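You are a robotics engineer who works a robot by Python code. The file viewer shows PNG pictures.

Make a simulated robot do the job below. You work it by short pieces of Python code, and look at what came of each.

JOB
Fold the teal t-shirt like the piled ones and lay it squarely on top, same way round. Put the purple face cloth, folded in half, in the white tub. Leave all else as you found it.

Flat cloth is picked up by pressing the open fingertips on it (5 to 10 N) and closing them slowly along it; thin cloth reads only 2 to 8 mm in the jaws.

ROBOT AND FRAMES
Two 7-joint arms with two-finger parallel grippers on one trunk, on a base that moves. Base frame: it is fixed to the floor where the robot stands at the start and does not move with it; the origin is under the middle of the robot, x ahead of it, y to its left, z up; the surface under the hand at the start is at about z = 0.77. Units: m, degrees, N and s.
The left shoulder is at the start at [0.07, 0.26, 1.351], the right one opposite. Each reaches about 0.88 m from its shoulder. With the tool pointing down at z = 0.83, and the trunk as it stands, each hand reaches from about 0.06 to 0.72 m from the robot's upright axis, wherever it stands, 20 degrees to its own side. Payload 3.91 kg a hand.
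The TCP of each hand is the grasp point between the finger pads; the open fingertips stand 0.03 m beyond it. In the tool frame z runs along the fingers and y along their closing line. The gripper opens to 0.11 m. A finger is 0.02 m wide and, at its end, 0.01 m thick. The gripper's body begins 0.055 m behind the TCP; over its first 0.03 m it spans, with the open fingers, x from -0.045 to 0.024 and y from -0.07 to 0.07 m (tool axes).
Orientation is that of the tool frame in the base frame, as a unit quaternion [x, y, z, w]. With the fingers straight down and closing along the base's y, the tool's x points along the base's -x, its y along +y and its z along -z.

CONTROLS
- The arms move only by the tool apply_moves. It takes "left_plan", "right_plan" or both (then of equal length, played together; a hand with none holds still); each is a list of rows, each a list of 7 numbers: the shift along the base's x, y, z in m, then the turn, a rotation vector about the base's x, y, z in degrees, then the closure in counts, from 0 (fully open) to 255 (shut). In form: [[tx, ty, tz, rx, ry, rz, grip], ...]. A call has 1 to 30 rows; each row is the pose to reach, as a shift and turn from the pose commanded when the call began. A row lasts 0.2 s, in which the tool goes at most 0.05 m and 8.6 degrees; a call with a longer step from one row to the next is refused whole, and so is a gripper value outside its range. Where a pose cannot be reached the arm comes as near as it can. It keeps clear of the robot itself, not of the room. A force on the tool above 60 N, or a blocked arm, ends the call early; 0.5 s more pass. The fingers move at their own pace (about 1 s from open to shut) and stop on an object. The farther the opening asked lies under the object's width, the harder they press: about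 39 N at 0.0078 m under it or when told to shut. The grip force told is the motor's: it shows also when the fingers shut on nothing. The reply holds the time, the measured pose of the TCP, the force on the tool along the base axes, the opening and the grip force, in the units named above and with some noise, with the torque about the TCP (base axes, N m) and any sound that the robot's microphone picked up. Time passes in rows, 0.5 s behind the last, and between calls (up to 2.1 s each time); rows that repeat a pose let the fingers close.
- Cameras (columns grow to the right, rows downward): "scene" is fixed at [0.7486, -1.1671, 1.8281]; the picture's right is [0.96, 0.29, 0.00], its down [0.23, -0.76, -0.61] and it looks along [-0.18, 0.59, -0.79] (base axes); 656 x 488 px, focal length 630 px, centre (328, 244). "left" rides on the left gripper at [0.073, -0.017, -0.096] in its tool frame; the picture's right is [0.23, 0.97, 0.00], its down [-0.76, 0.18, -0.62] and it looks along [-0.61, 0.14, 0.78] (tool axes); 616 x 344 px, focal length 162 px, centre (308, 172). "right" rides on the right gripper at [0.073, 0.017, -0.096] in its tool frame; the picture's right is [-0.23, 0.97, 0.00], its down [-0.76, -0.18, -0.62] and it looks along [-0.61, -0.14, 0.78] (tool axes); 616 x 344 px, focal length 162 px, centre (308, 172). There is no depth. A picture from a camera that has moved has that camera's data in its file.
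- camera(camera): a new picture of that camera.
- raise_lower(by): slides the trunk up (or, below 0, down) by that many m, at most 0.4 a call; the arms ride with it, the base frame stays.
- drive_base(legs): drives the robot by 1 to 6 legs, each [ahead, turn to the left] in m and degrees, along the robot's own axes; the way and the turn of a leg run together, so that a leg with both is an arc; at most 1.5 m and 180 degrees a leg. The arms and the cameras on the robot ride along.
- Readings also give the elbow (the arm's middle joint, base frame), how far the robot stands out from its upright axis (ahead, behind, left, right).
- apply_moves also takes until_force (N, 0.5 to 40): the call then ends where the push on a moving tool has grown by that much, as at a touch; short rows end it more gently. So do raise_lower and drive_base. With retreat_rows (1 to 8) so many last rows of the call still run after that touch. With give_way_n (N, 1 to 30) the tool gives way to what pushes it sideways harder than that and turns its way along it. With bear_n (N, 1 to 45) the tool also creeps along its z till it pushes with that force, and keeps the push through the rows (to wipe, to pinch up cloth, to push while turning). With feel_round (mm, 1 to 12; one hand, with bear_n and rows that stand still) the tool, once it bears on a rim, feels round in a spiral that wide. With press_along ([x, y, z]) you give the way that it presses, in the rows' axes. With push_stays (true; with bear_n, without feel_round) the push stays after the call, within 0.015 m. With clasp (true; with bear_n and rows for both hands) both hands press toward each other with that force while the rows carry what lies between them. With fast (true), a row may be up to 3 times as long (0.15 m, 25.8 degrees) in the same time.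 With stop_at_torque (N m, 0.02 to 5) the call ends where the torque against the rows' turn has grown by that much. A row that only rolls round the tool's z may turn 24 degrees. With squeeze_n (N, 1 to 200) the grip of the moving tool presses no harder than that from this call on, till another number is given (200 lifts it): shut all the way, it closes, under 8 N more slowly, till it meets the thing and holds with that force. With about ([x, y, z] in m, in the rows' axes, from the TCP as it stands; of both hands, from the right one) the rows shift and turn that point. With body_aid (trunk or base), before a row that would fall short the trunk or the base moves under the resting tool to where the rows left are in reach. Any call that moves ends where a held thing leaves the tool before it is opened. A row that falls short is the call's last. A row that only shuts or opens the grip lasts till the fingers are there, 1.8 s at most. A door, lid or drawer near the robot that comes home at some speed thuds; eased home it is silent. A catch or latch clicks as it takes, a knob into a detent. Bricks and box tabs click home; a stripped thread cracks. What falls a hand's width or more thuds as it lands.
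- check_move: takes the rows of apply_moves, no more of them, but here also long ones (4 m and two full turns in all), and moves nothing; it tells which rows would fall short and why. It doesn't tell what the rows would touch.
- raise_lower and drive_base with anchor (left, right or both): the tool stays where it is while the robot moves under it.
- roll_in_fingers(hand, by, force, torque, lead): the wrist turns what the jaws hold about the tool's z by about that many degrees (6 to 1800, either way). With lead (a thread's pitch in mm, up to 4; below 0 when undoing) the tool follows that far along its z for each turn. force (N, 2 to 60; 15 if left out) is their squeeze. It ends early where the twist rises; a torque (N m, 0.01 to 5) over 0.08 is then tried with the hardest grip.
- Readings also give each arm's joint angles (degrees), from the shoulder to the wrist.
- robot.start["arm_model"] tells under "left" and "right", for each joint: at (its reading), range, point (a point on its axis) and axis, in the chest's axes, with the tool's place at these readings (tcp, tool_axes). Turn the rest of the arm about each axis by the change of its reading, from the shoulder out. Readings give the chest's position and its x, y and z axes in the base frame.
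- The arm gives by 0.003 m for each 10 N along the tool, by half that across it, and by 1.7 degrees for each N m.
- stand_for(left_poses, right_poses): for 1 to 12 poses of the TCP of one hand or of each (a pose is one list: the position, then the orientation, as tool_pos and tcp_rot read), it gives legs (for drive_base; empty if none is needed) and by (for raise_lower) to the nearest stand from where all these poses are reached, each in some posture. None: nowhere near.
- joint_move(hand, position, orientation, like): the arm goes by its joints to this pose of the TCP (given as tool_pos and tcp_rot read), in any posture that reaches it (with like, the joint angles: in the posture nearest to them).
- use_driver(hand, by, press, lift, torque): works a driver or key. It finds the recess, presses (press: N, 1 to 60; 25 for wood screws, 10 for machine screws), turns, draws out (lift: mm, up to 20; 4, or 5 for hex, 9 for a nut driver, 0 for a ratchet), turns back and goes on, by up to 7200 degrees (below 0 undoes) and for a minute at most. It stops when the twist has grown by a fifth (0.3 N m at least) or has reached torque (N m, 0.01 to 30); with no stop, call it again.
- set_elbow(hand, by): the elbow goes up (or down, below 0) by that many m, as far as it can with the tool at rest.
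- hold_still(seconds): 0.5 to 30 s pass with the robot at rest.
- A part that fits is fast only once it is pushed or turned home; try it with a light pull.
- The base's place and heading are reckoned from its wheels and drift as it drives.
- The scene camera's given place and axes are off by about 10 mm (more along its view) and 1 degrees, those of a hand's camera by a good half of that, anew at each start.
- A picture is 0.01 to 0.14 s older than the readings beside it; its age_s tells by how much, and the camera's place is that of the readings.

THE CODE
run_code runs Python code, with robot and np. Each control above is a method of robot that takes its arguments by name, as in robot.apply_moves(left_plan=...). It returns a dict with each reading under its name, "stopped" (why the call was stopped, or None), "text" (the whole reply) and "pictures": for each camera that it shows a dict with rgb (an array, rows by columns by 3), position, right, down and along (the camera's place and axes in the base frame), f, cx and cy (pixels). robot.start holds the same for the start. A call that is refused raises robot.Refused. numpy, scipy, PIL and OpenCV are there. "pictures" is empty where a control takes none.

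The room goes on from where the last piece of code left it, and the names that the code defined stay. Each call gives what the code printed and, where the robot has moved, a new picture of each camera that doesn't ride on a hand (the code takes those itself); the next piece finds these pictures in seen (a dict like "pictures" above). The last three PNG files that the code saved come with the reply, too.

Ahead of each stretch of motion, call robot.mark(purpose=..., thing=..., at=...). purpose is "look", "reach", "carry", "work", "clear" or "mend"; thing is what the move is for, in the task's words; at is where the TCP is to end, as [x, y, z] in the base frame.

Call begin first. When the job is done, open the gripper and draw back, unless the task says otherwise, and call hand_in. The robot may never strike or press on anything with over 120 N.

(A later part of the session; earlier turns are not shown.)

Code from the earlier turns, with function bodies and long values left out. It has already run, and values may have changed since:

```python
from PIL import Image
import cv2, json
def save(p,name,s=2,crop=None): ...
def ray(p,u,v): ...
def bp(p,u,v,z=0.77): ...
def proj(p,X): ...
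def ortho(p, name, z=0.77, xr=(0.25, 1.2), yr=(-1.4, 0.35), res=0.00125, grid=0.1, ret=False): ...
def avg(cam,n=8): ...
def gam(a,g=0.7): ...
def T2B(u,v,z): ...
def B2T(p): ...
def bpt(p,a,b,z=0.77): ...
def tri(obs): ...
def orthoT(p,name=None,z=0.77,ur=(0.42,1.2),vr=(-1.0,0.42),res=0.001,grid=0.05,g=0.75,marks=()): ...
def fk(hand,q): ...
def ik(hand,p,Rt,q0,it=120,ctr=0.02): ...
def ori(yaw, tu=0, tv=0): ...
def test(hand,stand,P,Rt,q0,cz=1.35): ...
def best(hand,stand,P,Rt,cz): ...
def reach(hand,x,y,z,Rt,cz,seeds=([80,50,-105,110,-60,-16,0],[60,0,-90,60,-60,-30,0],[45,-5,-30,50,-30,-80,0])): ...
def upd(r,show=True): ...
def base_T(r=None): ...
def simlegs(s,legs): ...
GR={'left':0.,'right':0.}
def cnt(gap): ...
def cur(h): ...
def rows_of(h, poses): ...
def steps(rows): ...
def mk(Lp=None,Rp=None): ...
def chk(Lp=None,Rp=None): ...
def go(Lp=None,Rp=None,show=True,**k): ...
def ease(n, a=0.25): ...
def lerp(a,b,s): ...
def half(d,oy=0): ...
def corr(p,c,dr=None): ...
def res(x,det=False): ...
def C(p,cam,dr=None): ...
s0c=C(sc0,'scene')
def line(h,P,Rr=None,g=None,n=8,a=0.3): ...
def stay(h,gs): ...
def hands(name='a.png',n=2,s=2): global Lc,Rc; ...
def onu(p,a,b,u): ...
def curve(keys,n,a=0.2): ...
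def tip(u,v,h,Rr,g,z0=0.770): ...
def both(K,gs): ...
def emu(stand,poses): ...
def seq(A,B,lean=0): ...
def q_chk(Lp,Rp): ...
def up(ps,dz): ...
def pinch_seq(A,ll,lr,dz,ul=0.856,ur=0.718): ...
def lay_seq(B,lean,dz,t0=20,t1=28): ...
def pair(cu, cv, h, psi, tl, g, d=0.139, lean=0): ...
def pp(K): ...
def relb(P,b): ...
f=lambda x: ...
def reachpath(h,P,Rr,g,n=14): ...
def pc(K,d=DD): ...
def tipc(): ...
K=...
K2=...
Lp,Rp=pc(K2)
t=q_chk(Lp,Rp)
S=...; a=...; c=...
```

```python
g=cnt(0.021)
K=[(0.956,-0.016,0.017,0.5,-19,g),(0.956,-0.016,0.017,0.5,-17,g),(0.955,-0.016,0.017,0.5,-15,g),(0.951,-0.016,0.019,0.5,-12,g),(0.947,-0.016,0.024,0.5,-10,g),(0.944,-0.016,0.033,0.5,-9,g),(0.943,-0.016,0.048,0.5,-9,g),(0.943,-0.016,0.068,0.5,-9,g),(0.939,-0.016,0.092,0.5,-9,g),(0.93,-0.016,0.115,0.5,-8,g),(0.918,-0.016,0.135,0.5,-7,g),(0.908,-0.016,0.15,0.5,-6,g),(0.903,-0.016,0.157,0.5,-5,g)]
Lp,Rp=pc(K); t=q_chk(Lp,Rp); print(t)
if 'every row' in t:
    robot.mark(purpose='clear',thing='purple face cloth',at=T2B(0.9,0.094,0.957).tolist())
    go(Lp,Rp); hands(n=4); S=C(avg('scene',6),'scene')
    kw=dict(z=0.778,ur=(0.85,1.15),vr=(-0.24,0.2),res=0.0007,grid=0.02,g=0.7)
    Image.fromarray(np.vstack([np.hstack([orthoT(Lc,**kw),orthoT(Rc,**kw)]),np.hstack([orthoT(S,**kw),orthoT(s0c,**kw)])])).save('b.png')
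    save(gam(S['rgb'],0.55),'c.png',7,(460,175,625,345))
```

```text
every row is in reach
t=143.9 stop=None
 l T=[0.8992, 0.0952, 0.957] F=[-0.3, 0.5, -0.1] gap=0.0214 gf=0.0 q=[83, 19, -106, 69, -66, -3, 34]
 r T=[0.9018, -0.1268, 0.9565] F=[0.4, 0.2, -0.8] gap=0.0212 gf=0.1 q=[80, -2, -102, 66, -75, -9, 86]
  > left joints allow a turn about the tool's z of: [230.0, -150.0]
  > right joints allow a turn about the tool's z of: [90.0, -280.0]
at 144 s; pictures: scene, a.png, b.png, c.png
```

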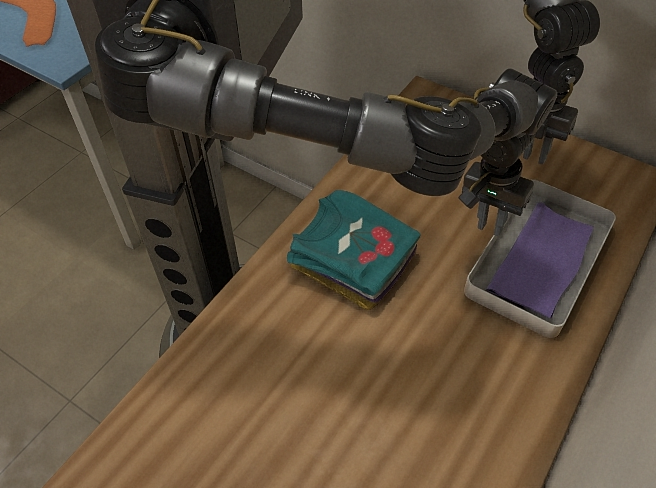

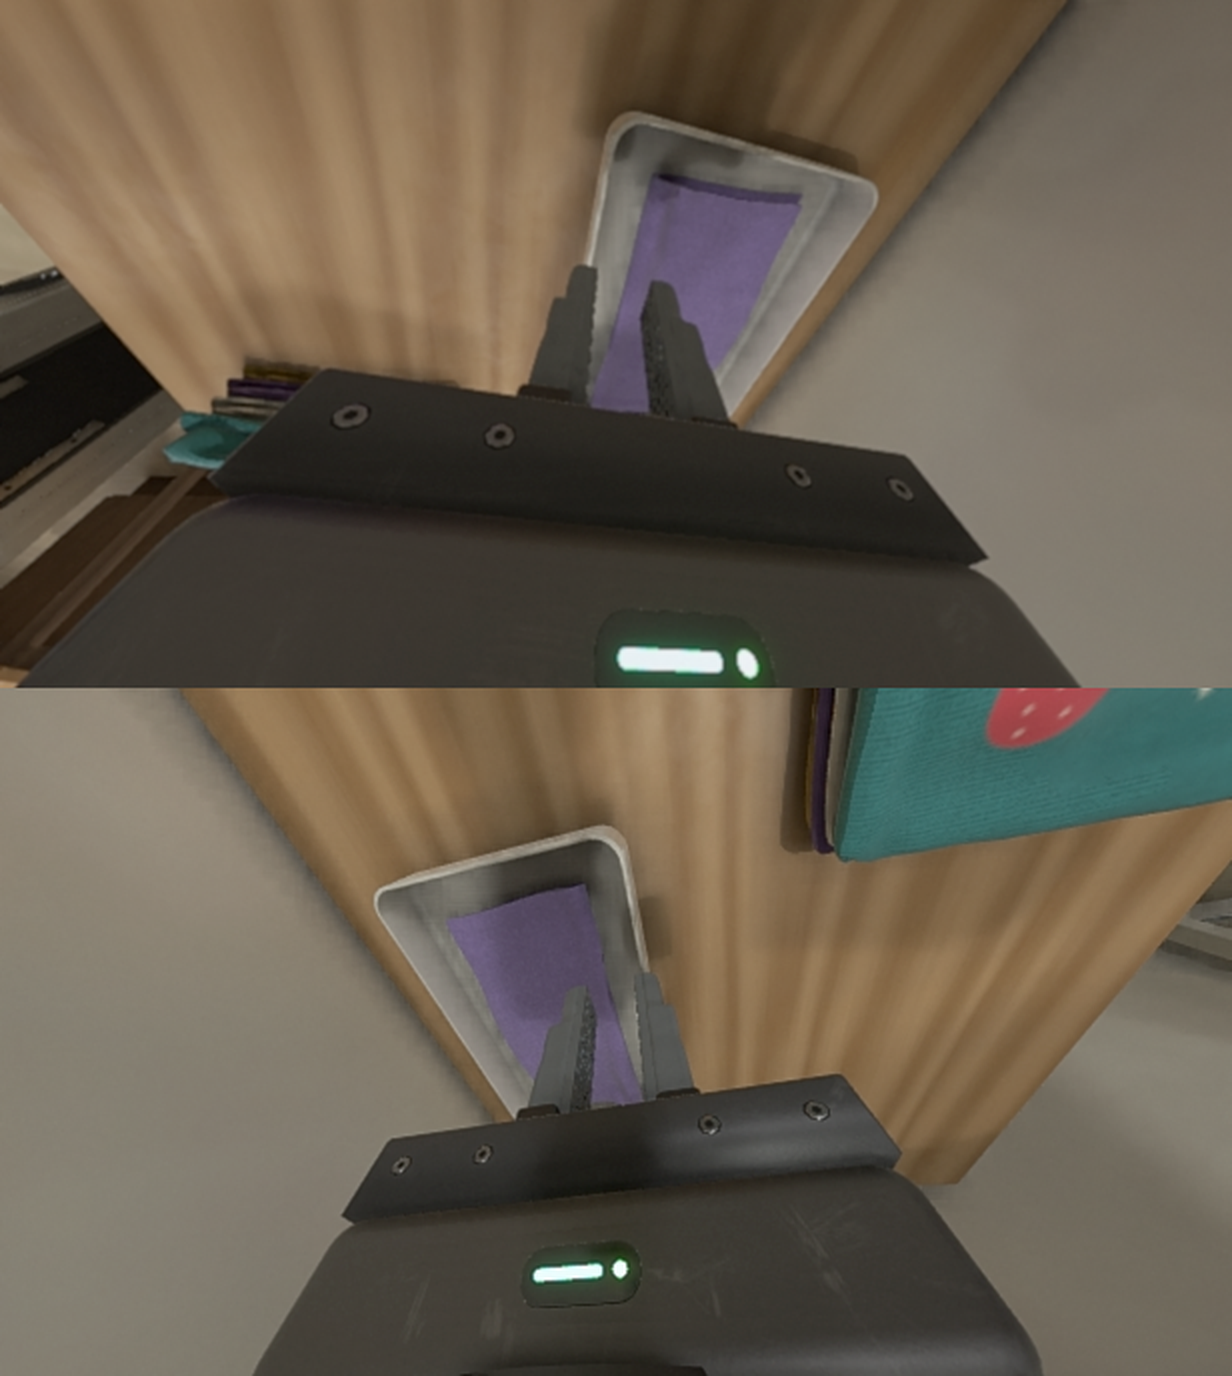

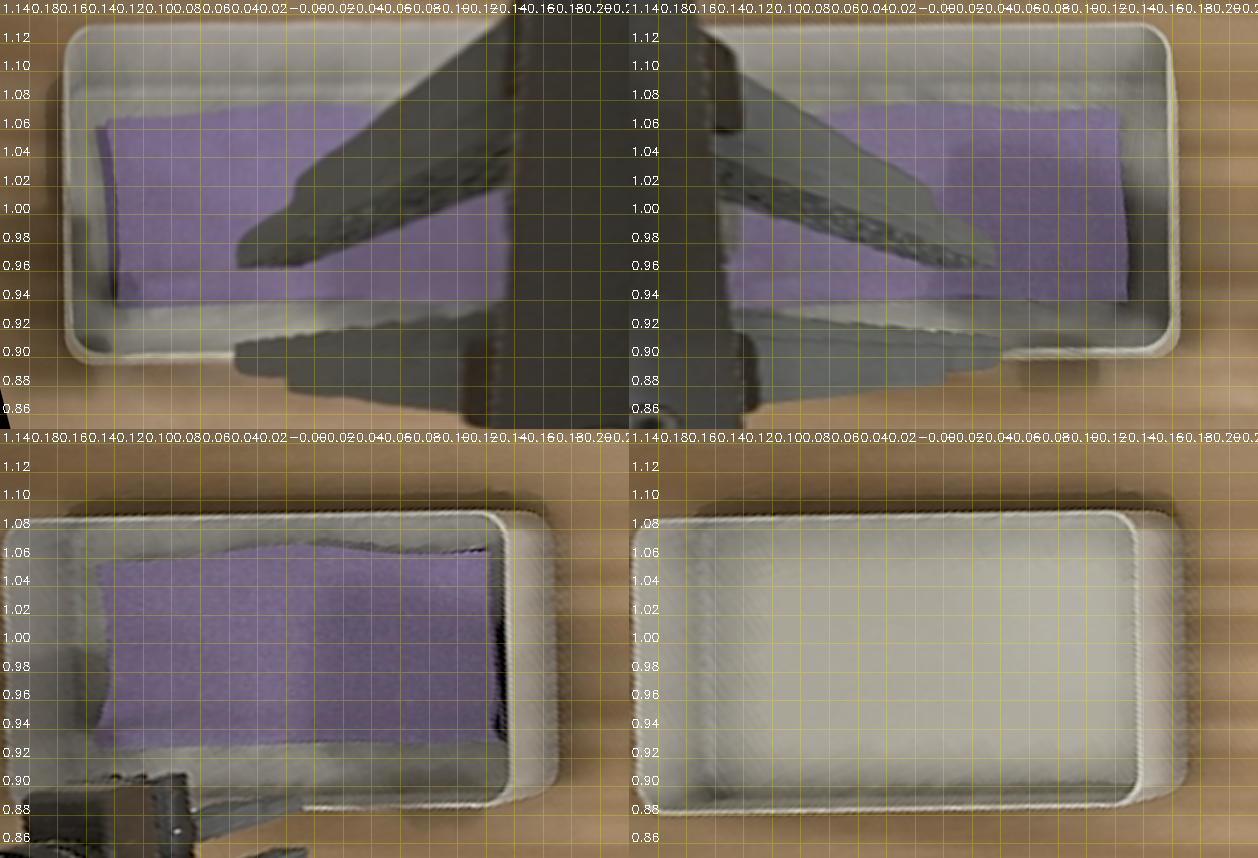

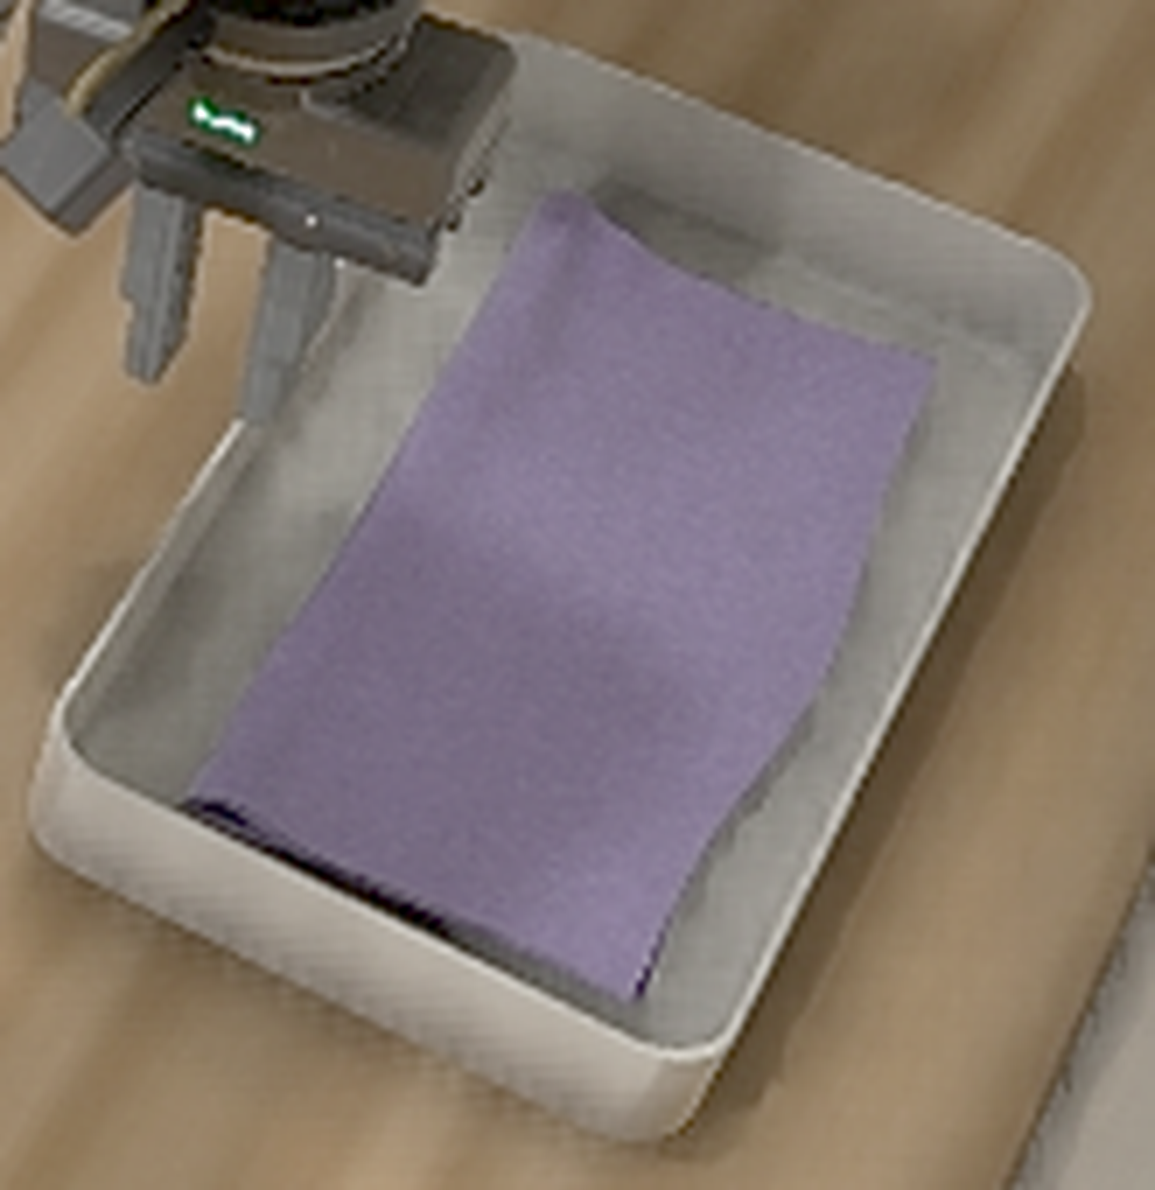

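```python
g0=GR['left']
K=[(0.903+(0.83-0.903)*s,-0.016+0.01*s,0.157+(0.25-0.157)*s,0.5,-5*(1-s),g0*(1-min(1,1.5*s))) for s in ease(8,0.3)]
Lp,Rp=pc(K); t=q_chk(Lp,Rp); print(t)
if 'every row' in t:
    robot.mark(purpose='clear',thing='purple face cloth',at=T2B(*Lp[-1][0]).tolist())
    r=go(Lp,Rp); print(B2T(r['left_elbow']))
S=C(avg('scene',6),'scene'); hands(n=2)
kw=dict(ur=(0.5,0.82),vr=(-0.40,-0.08),res=0.0006,grid=0.02,g=0.7)
Image.fromarray(np.hstack([orthoT(s0c,z=0.822,**kw),orthoT(S,z=0.845,**kw)])).save('b.png')
save(gam(S['rgb'],0.65),'c.png',3.5,(260,150,640,350))
```

```text
every row is in reach
t=145.9 stop=None
 l T=[0.8291, 0.1042, 1.0501] F=[0.3, -0.4, -0.1] gap=0.1096 gf=0.2 q=[99, 27, -114, 94, -69, 6, 50]
 r T=[0.8305, -0.1173, 1.0498] F=[0.1, 0.2, -0.9] gap=0.1096 gf=0.1 q=[98, -4, -112, 89, -68, 8, 109]
  > left joints allow a turn about the tool's z of: [230.0, -120.0]
  > right joints allow a turn about the tool's z of: [70.0, -300.0]
[0.65033178 0.23748385 1.396     ]
at 146 s; pictures: scene, a.png, b.png, c.png
```

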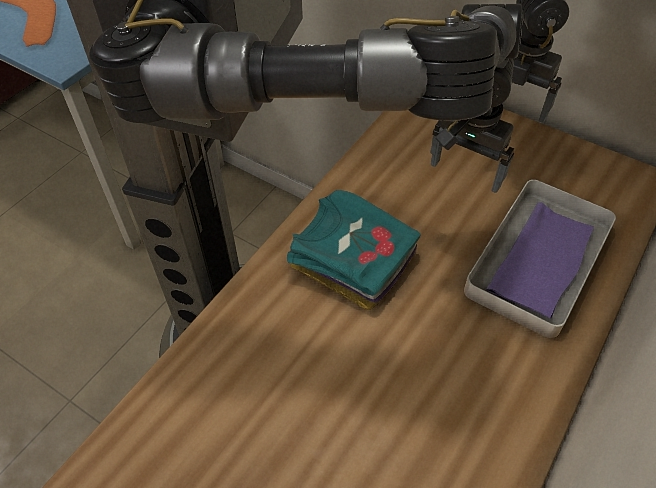

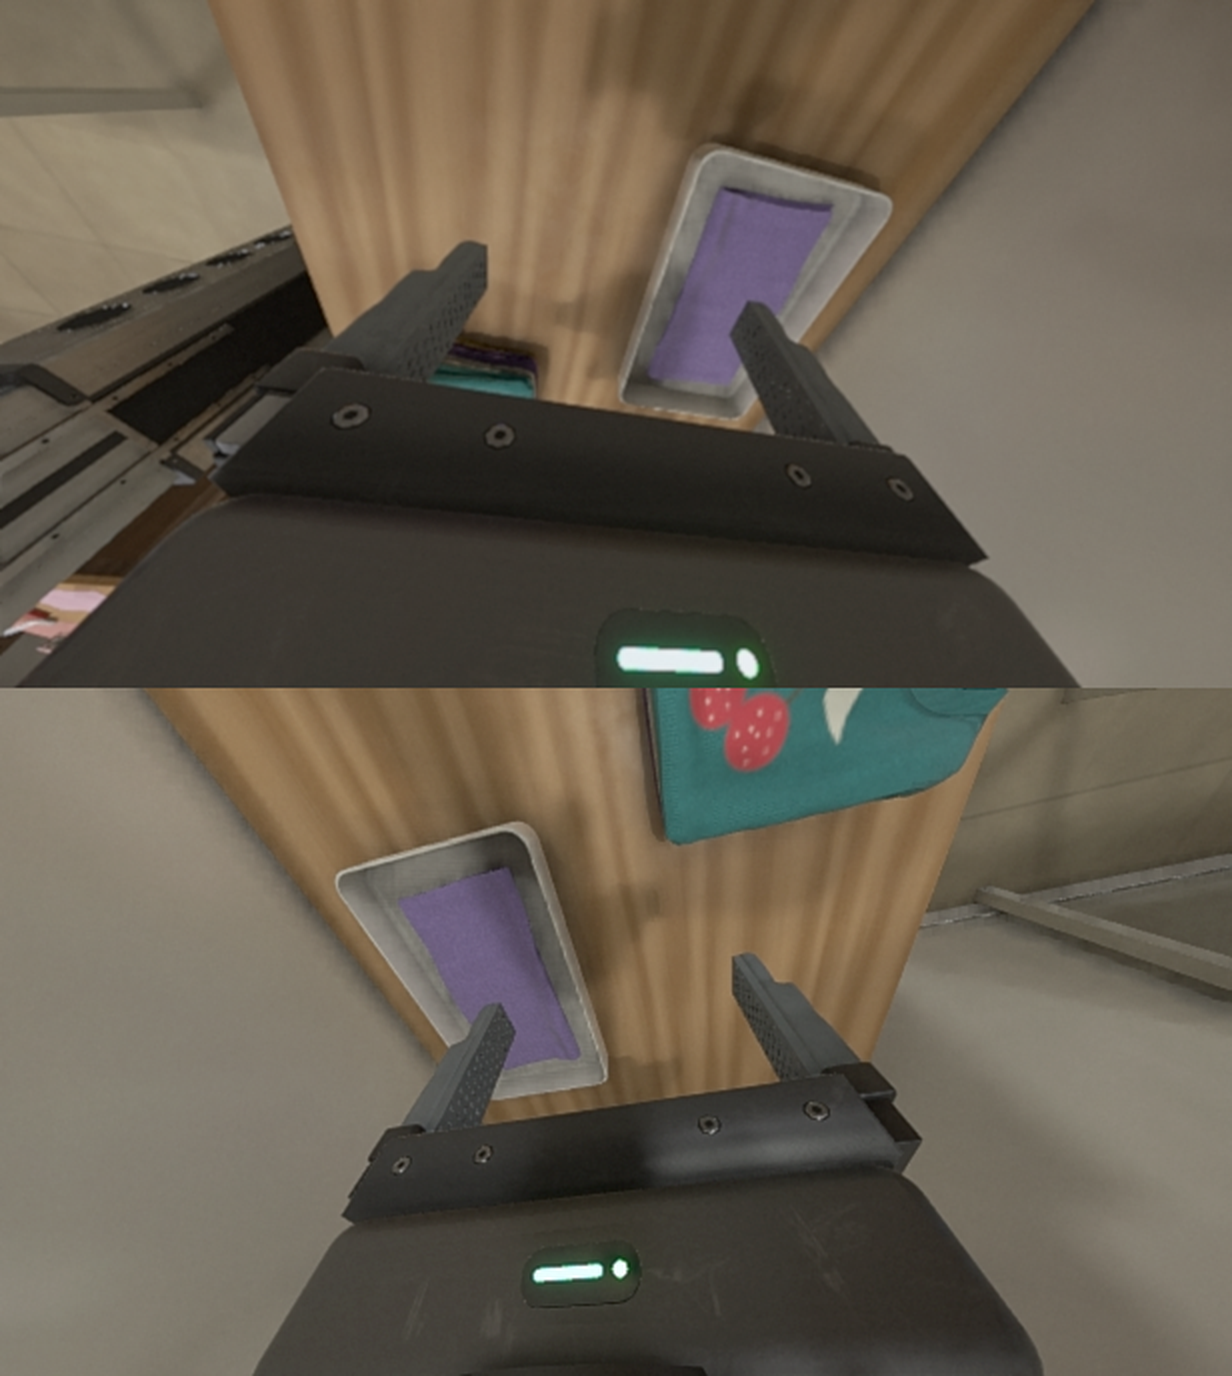

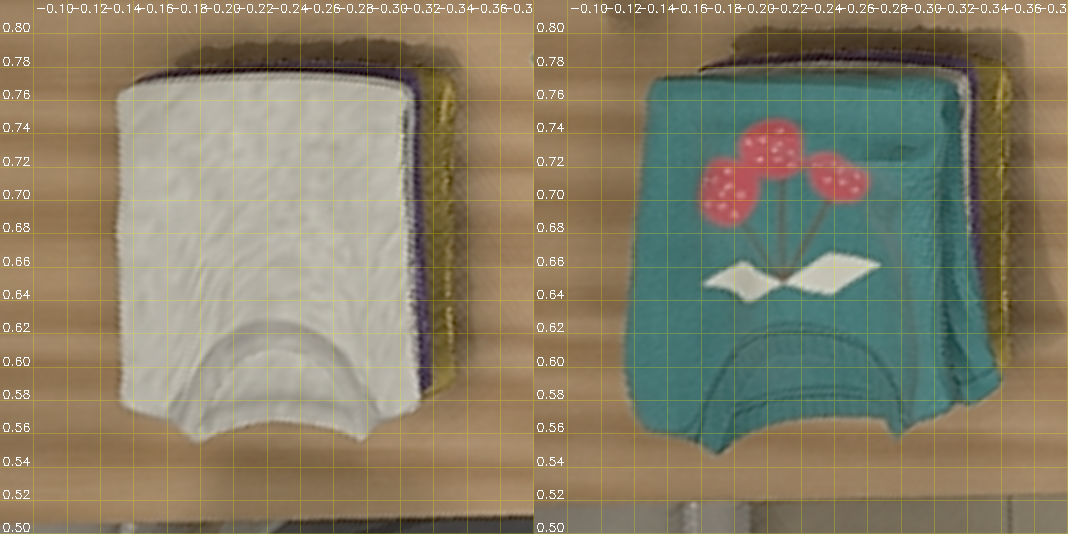

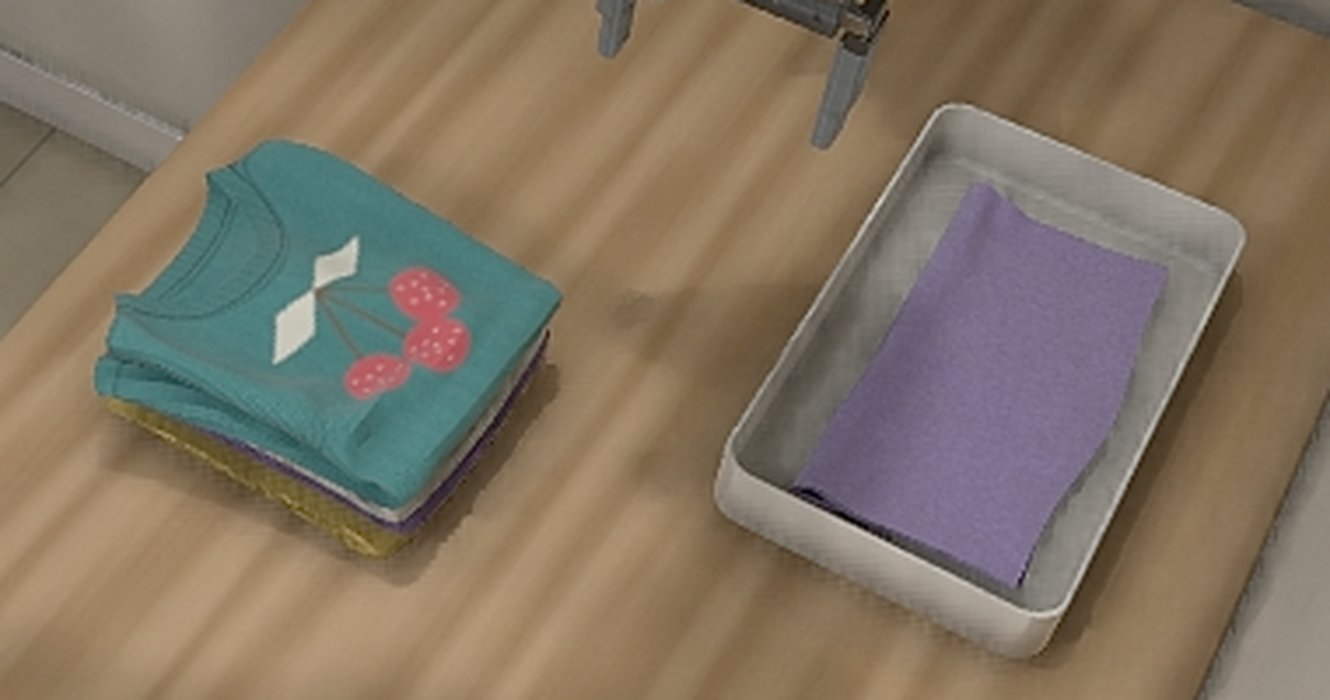

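Request:
hand_in()

```text
Handed in.
```

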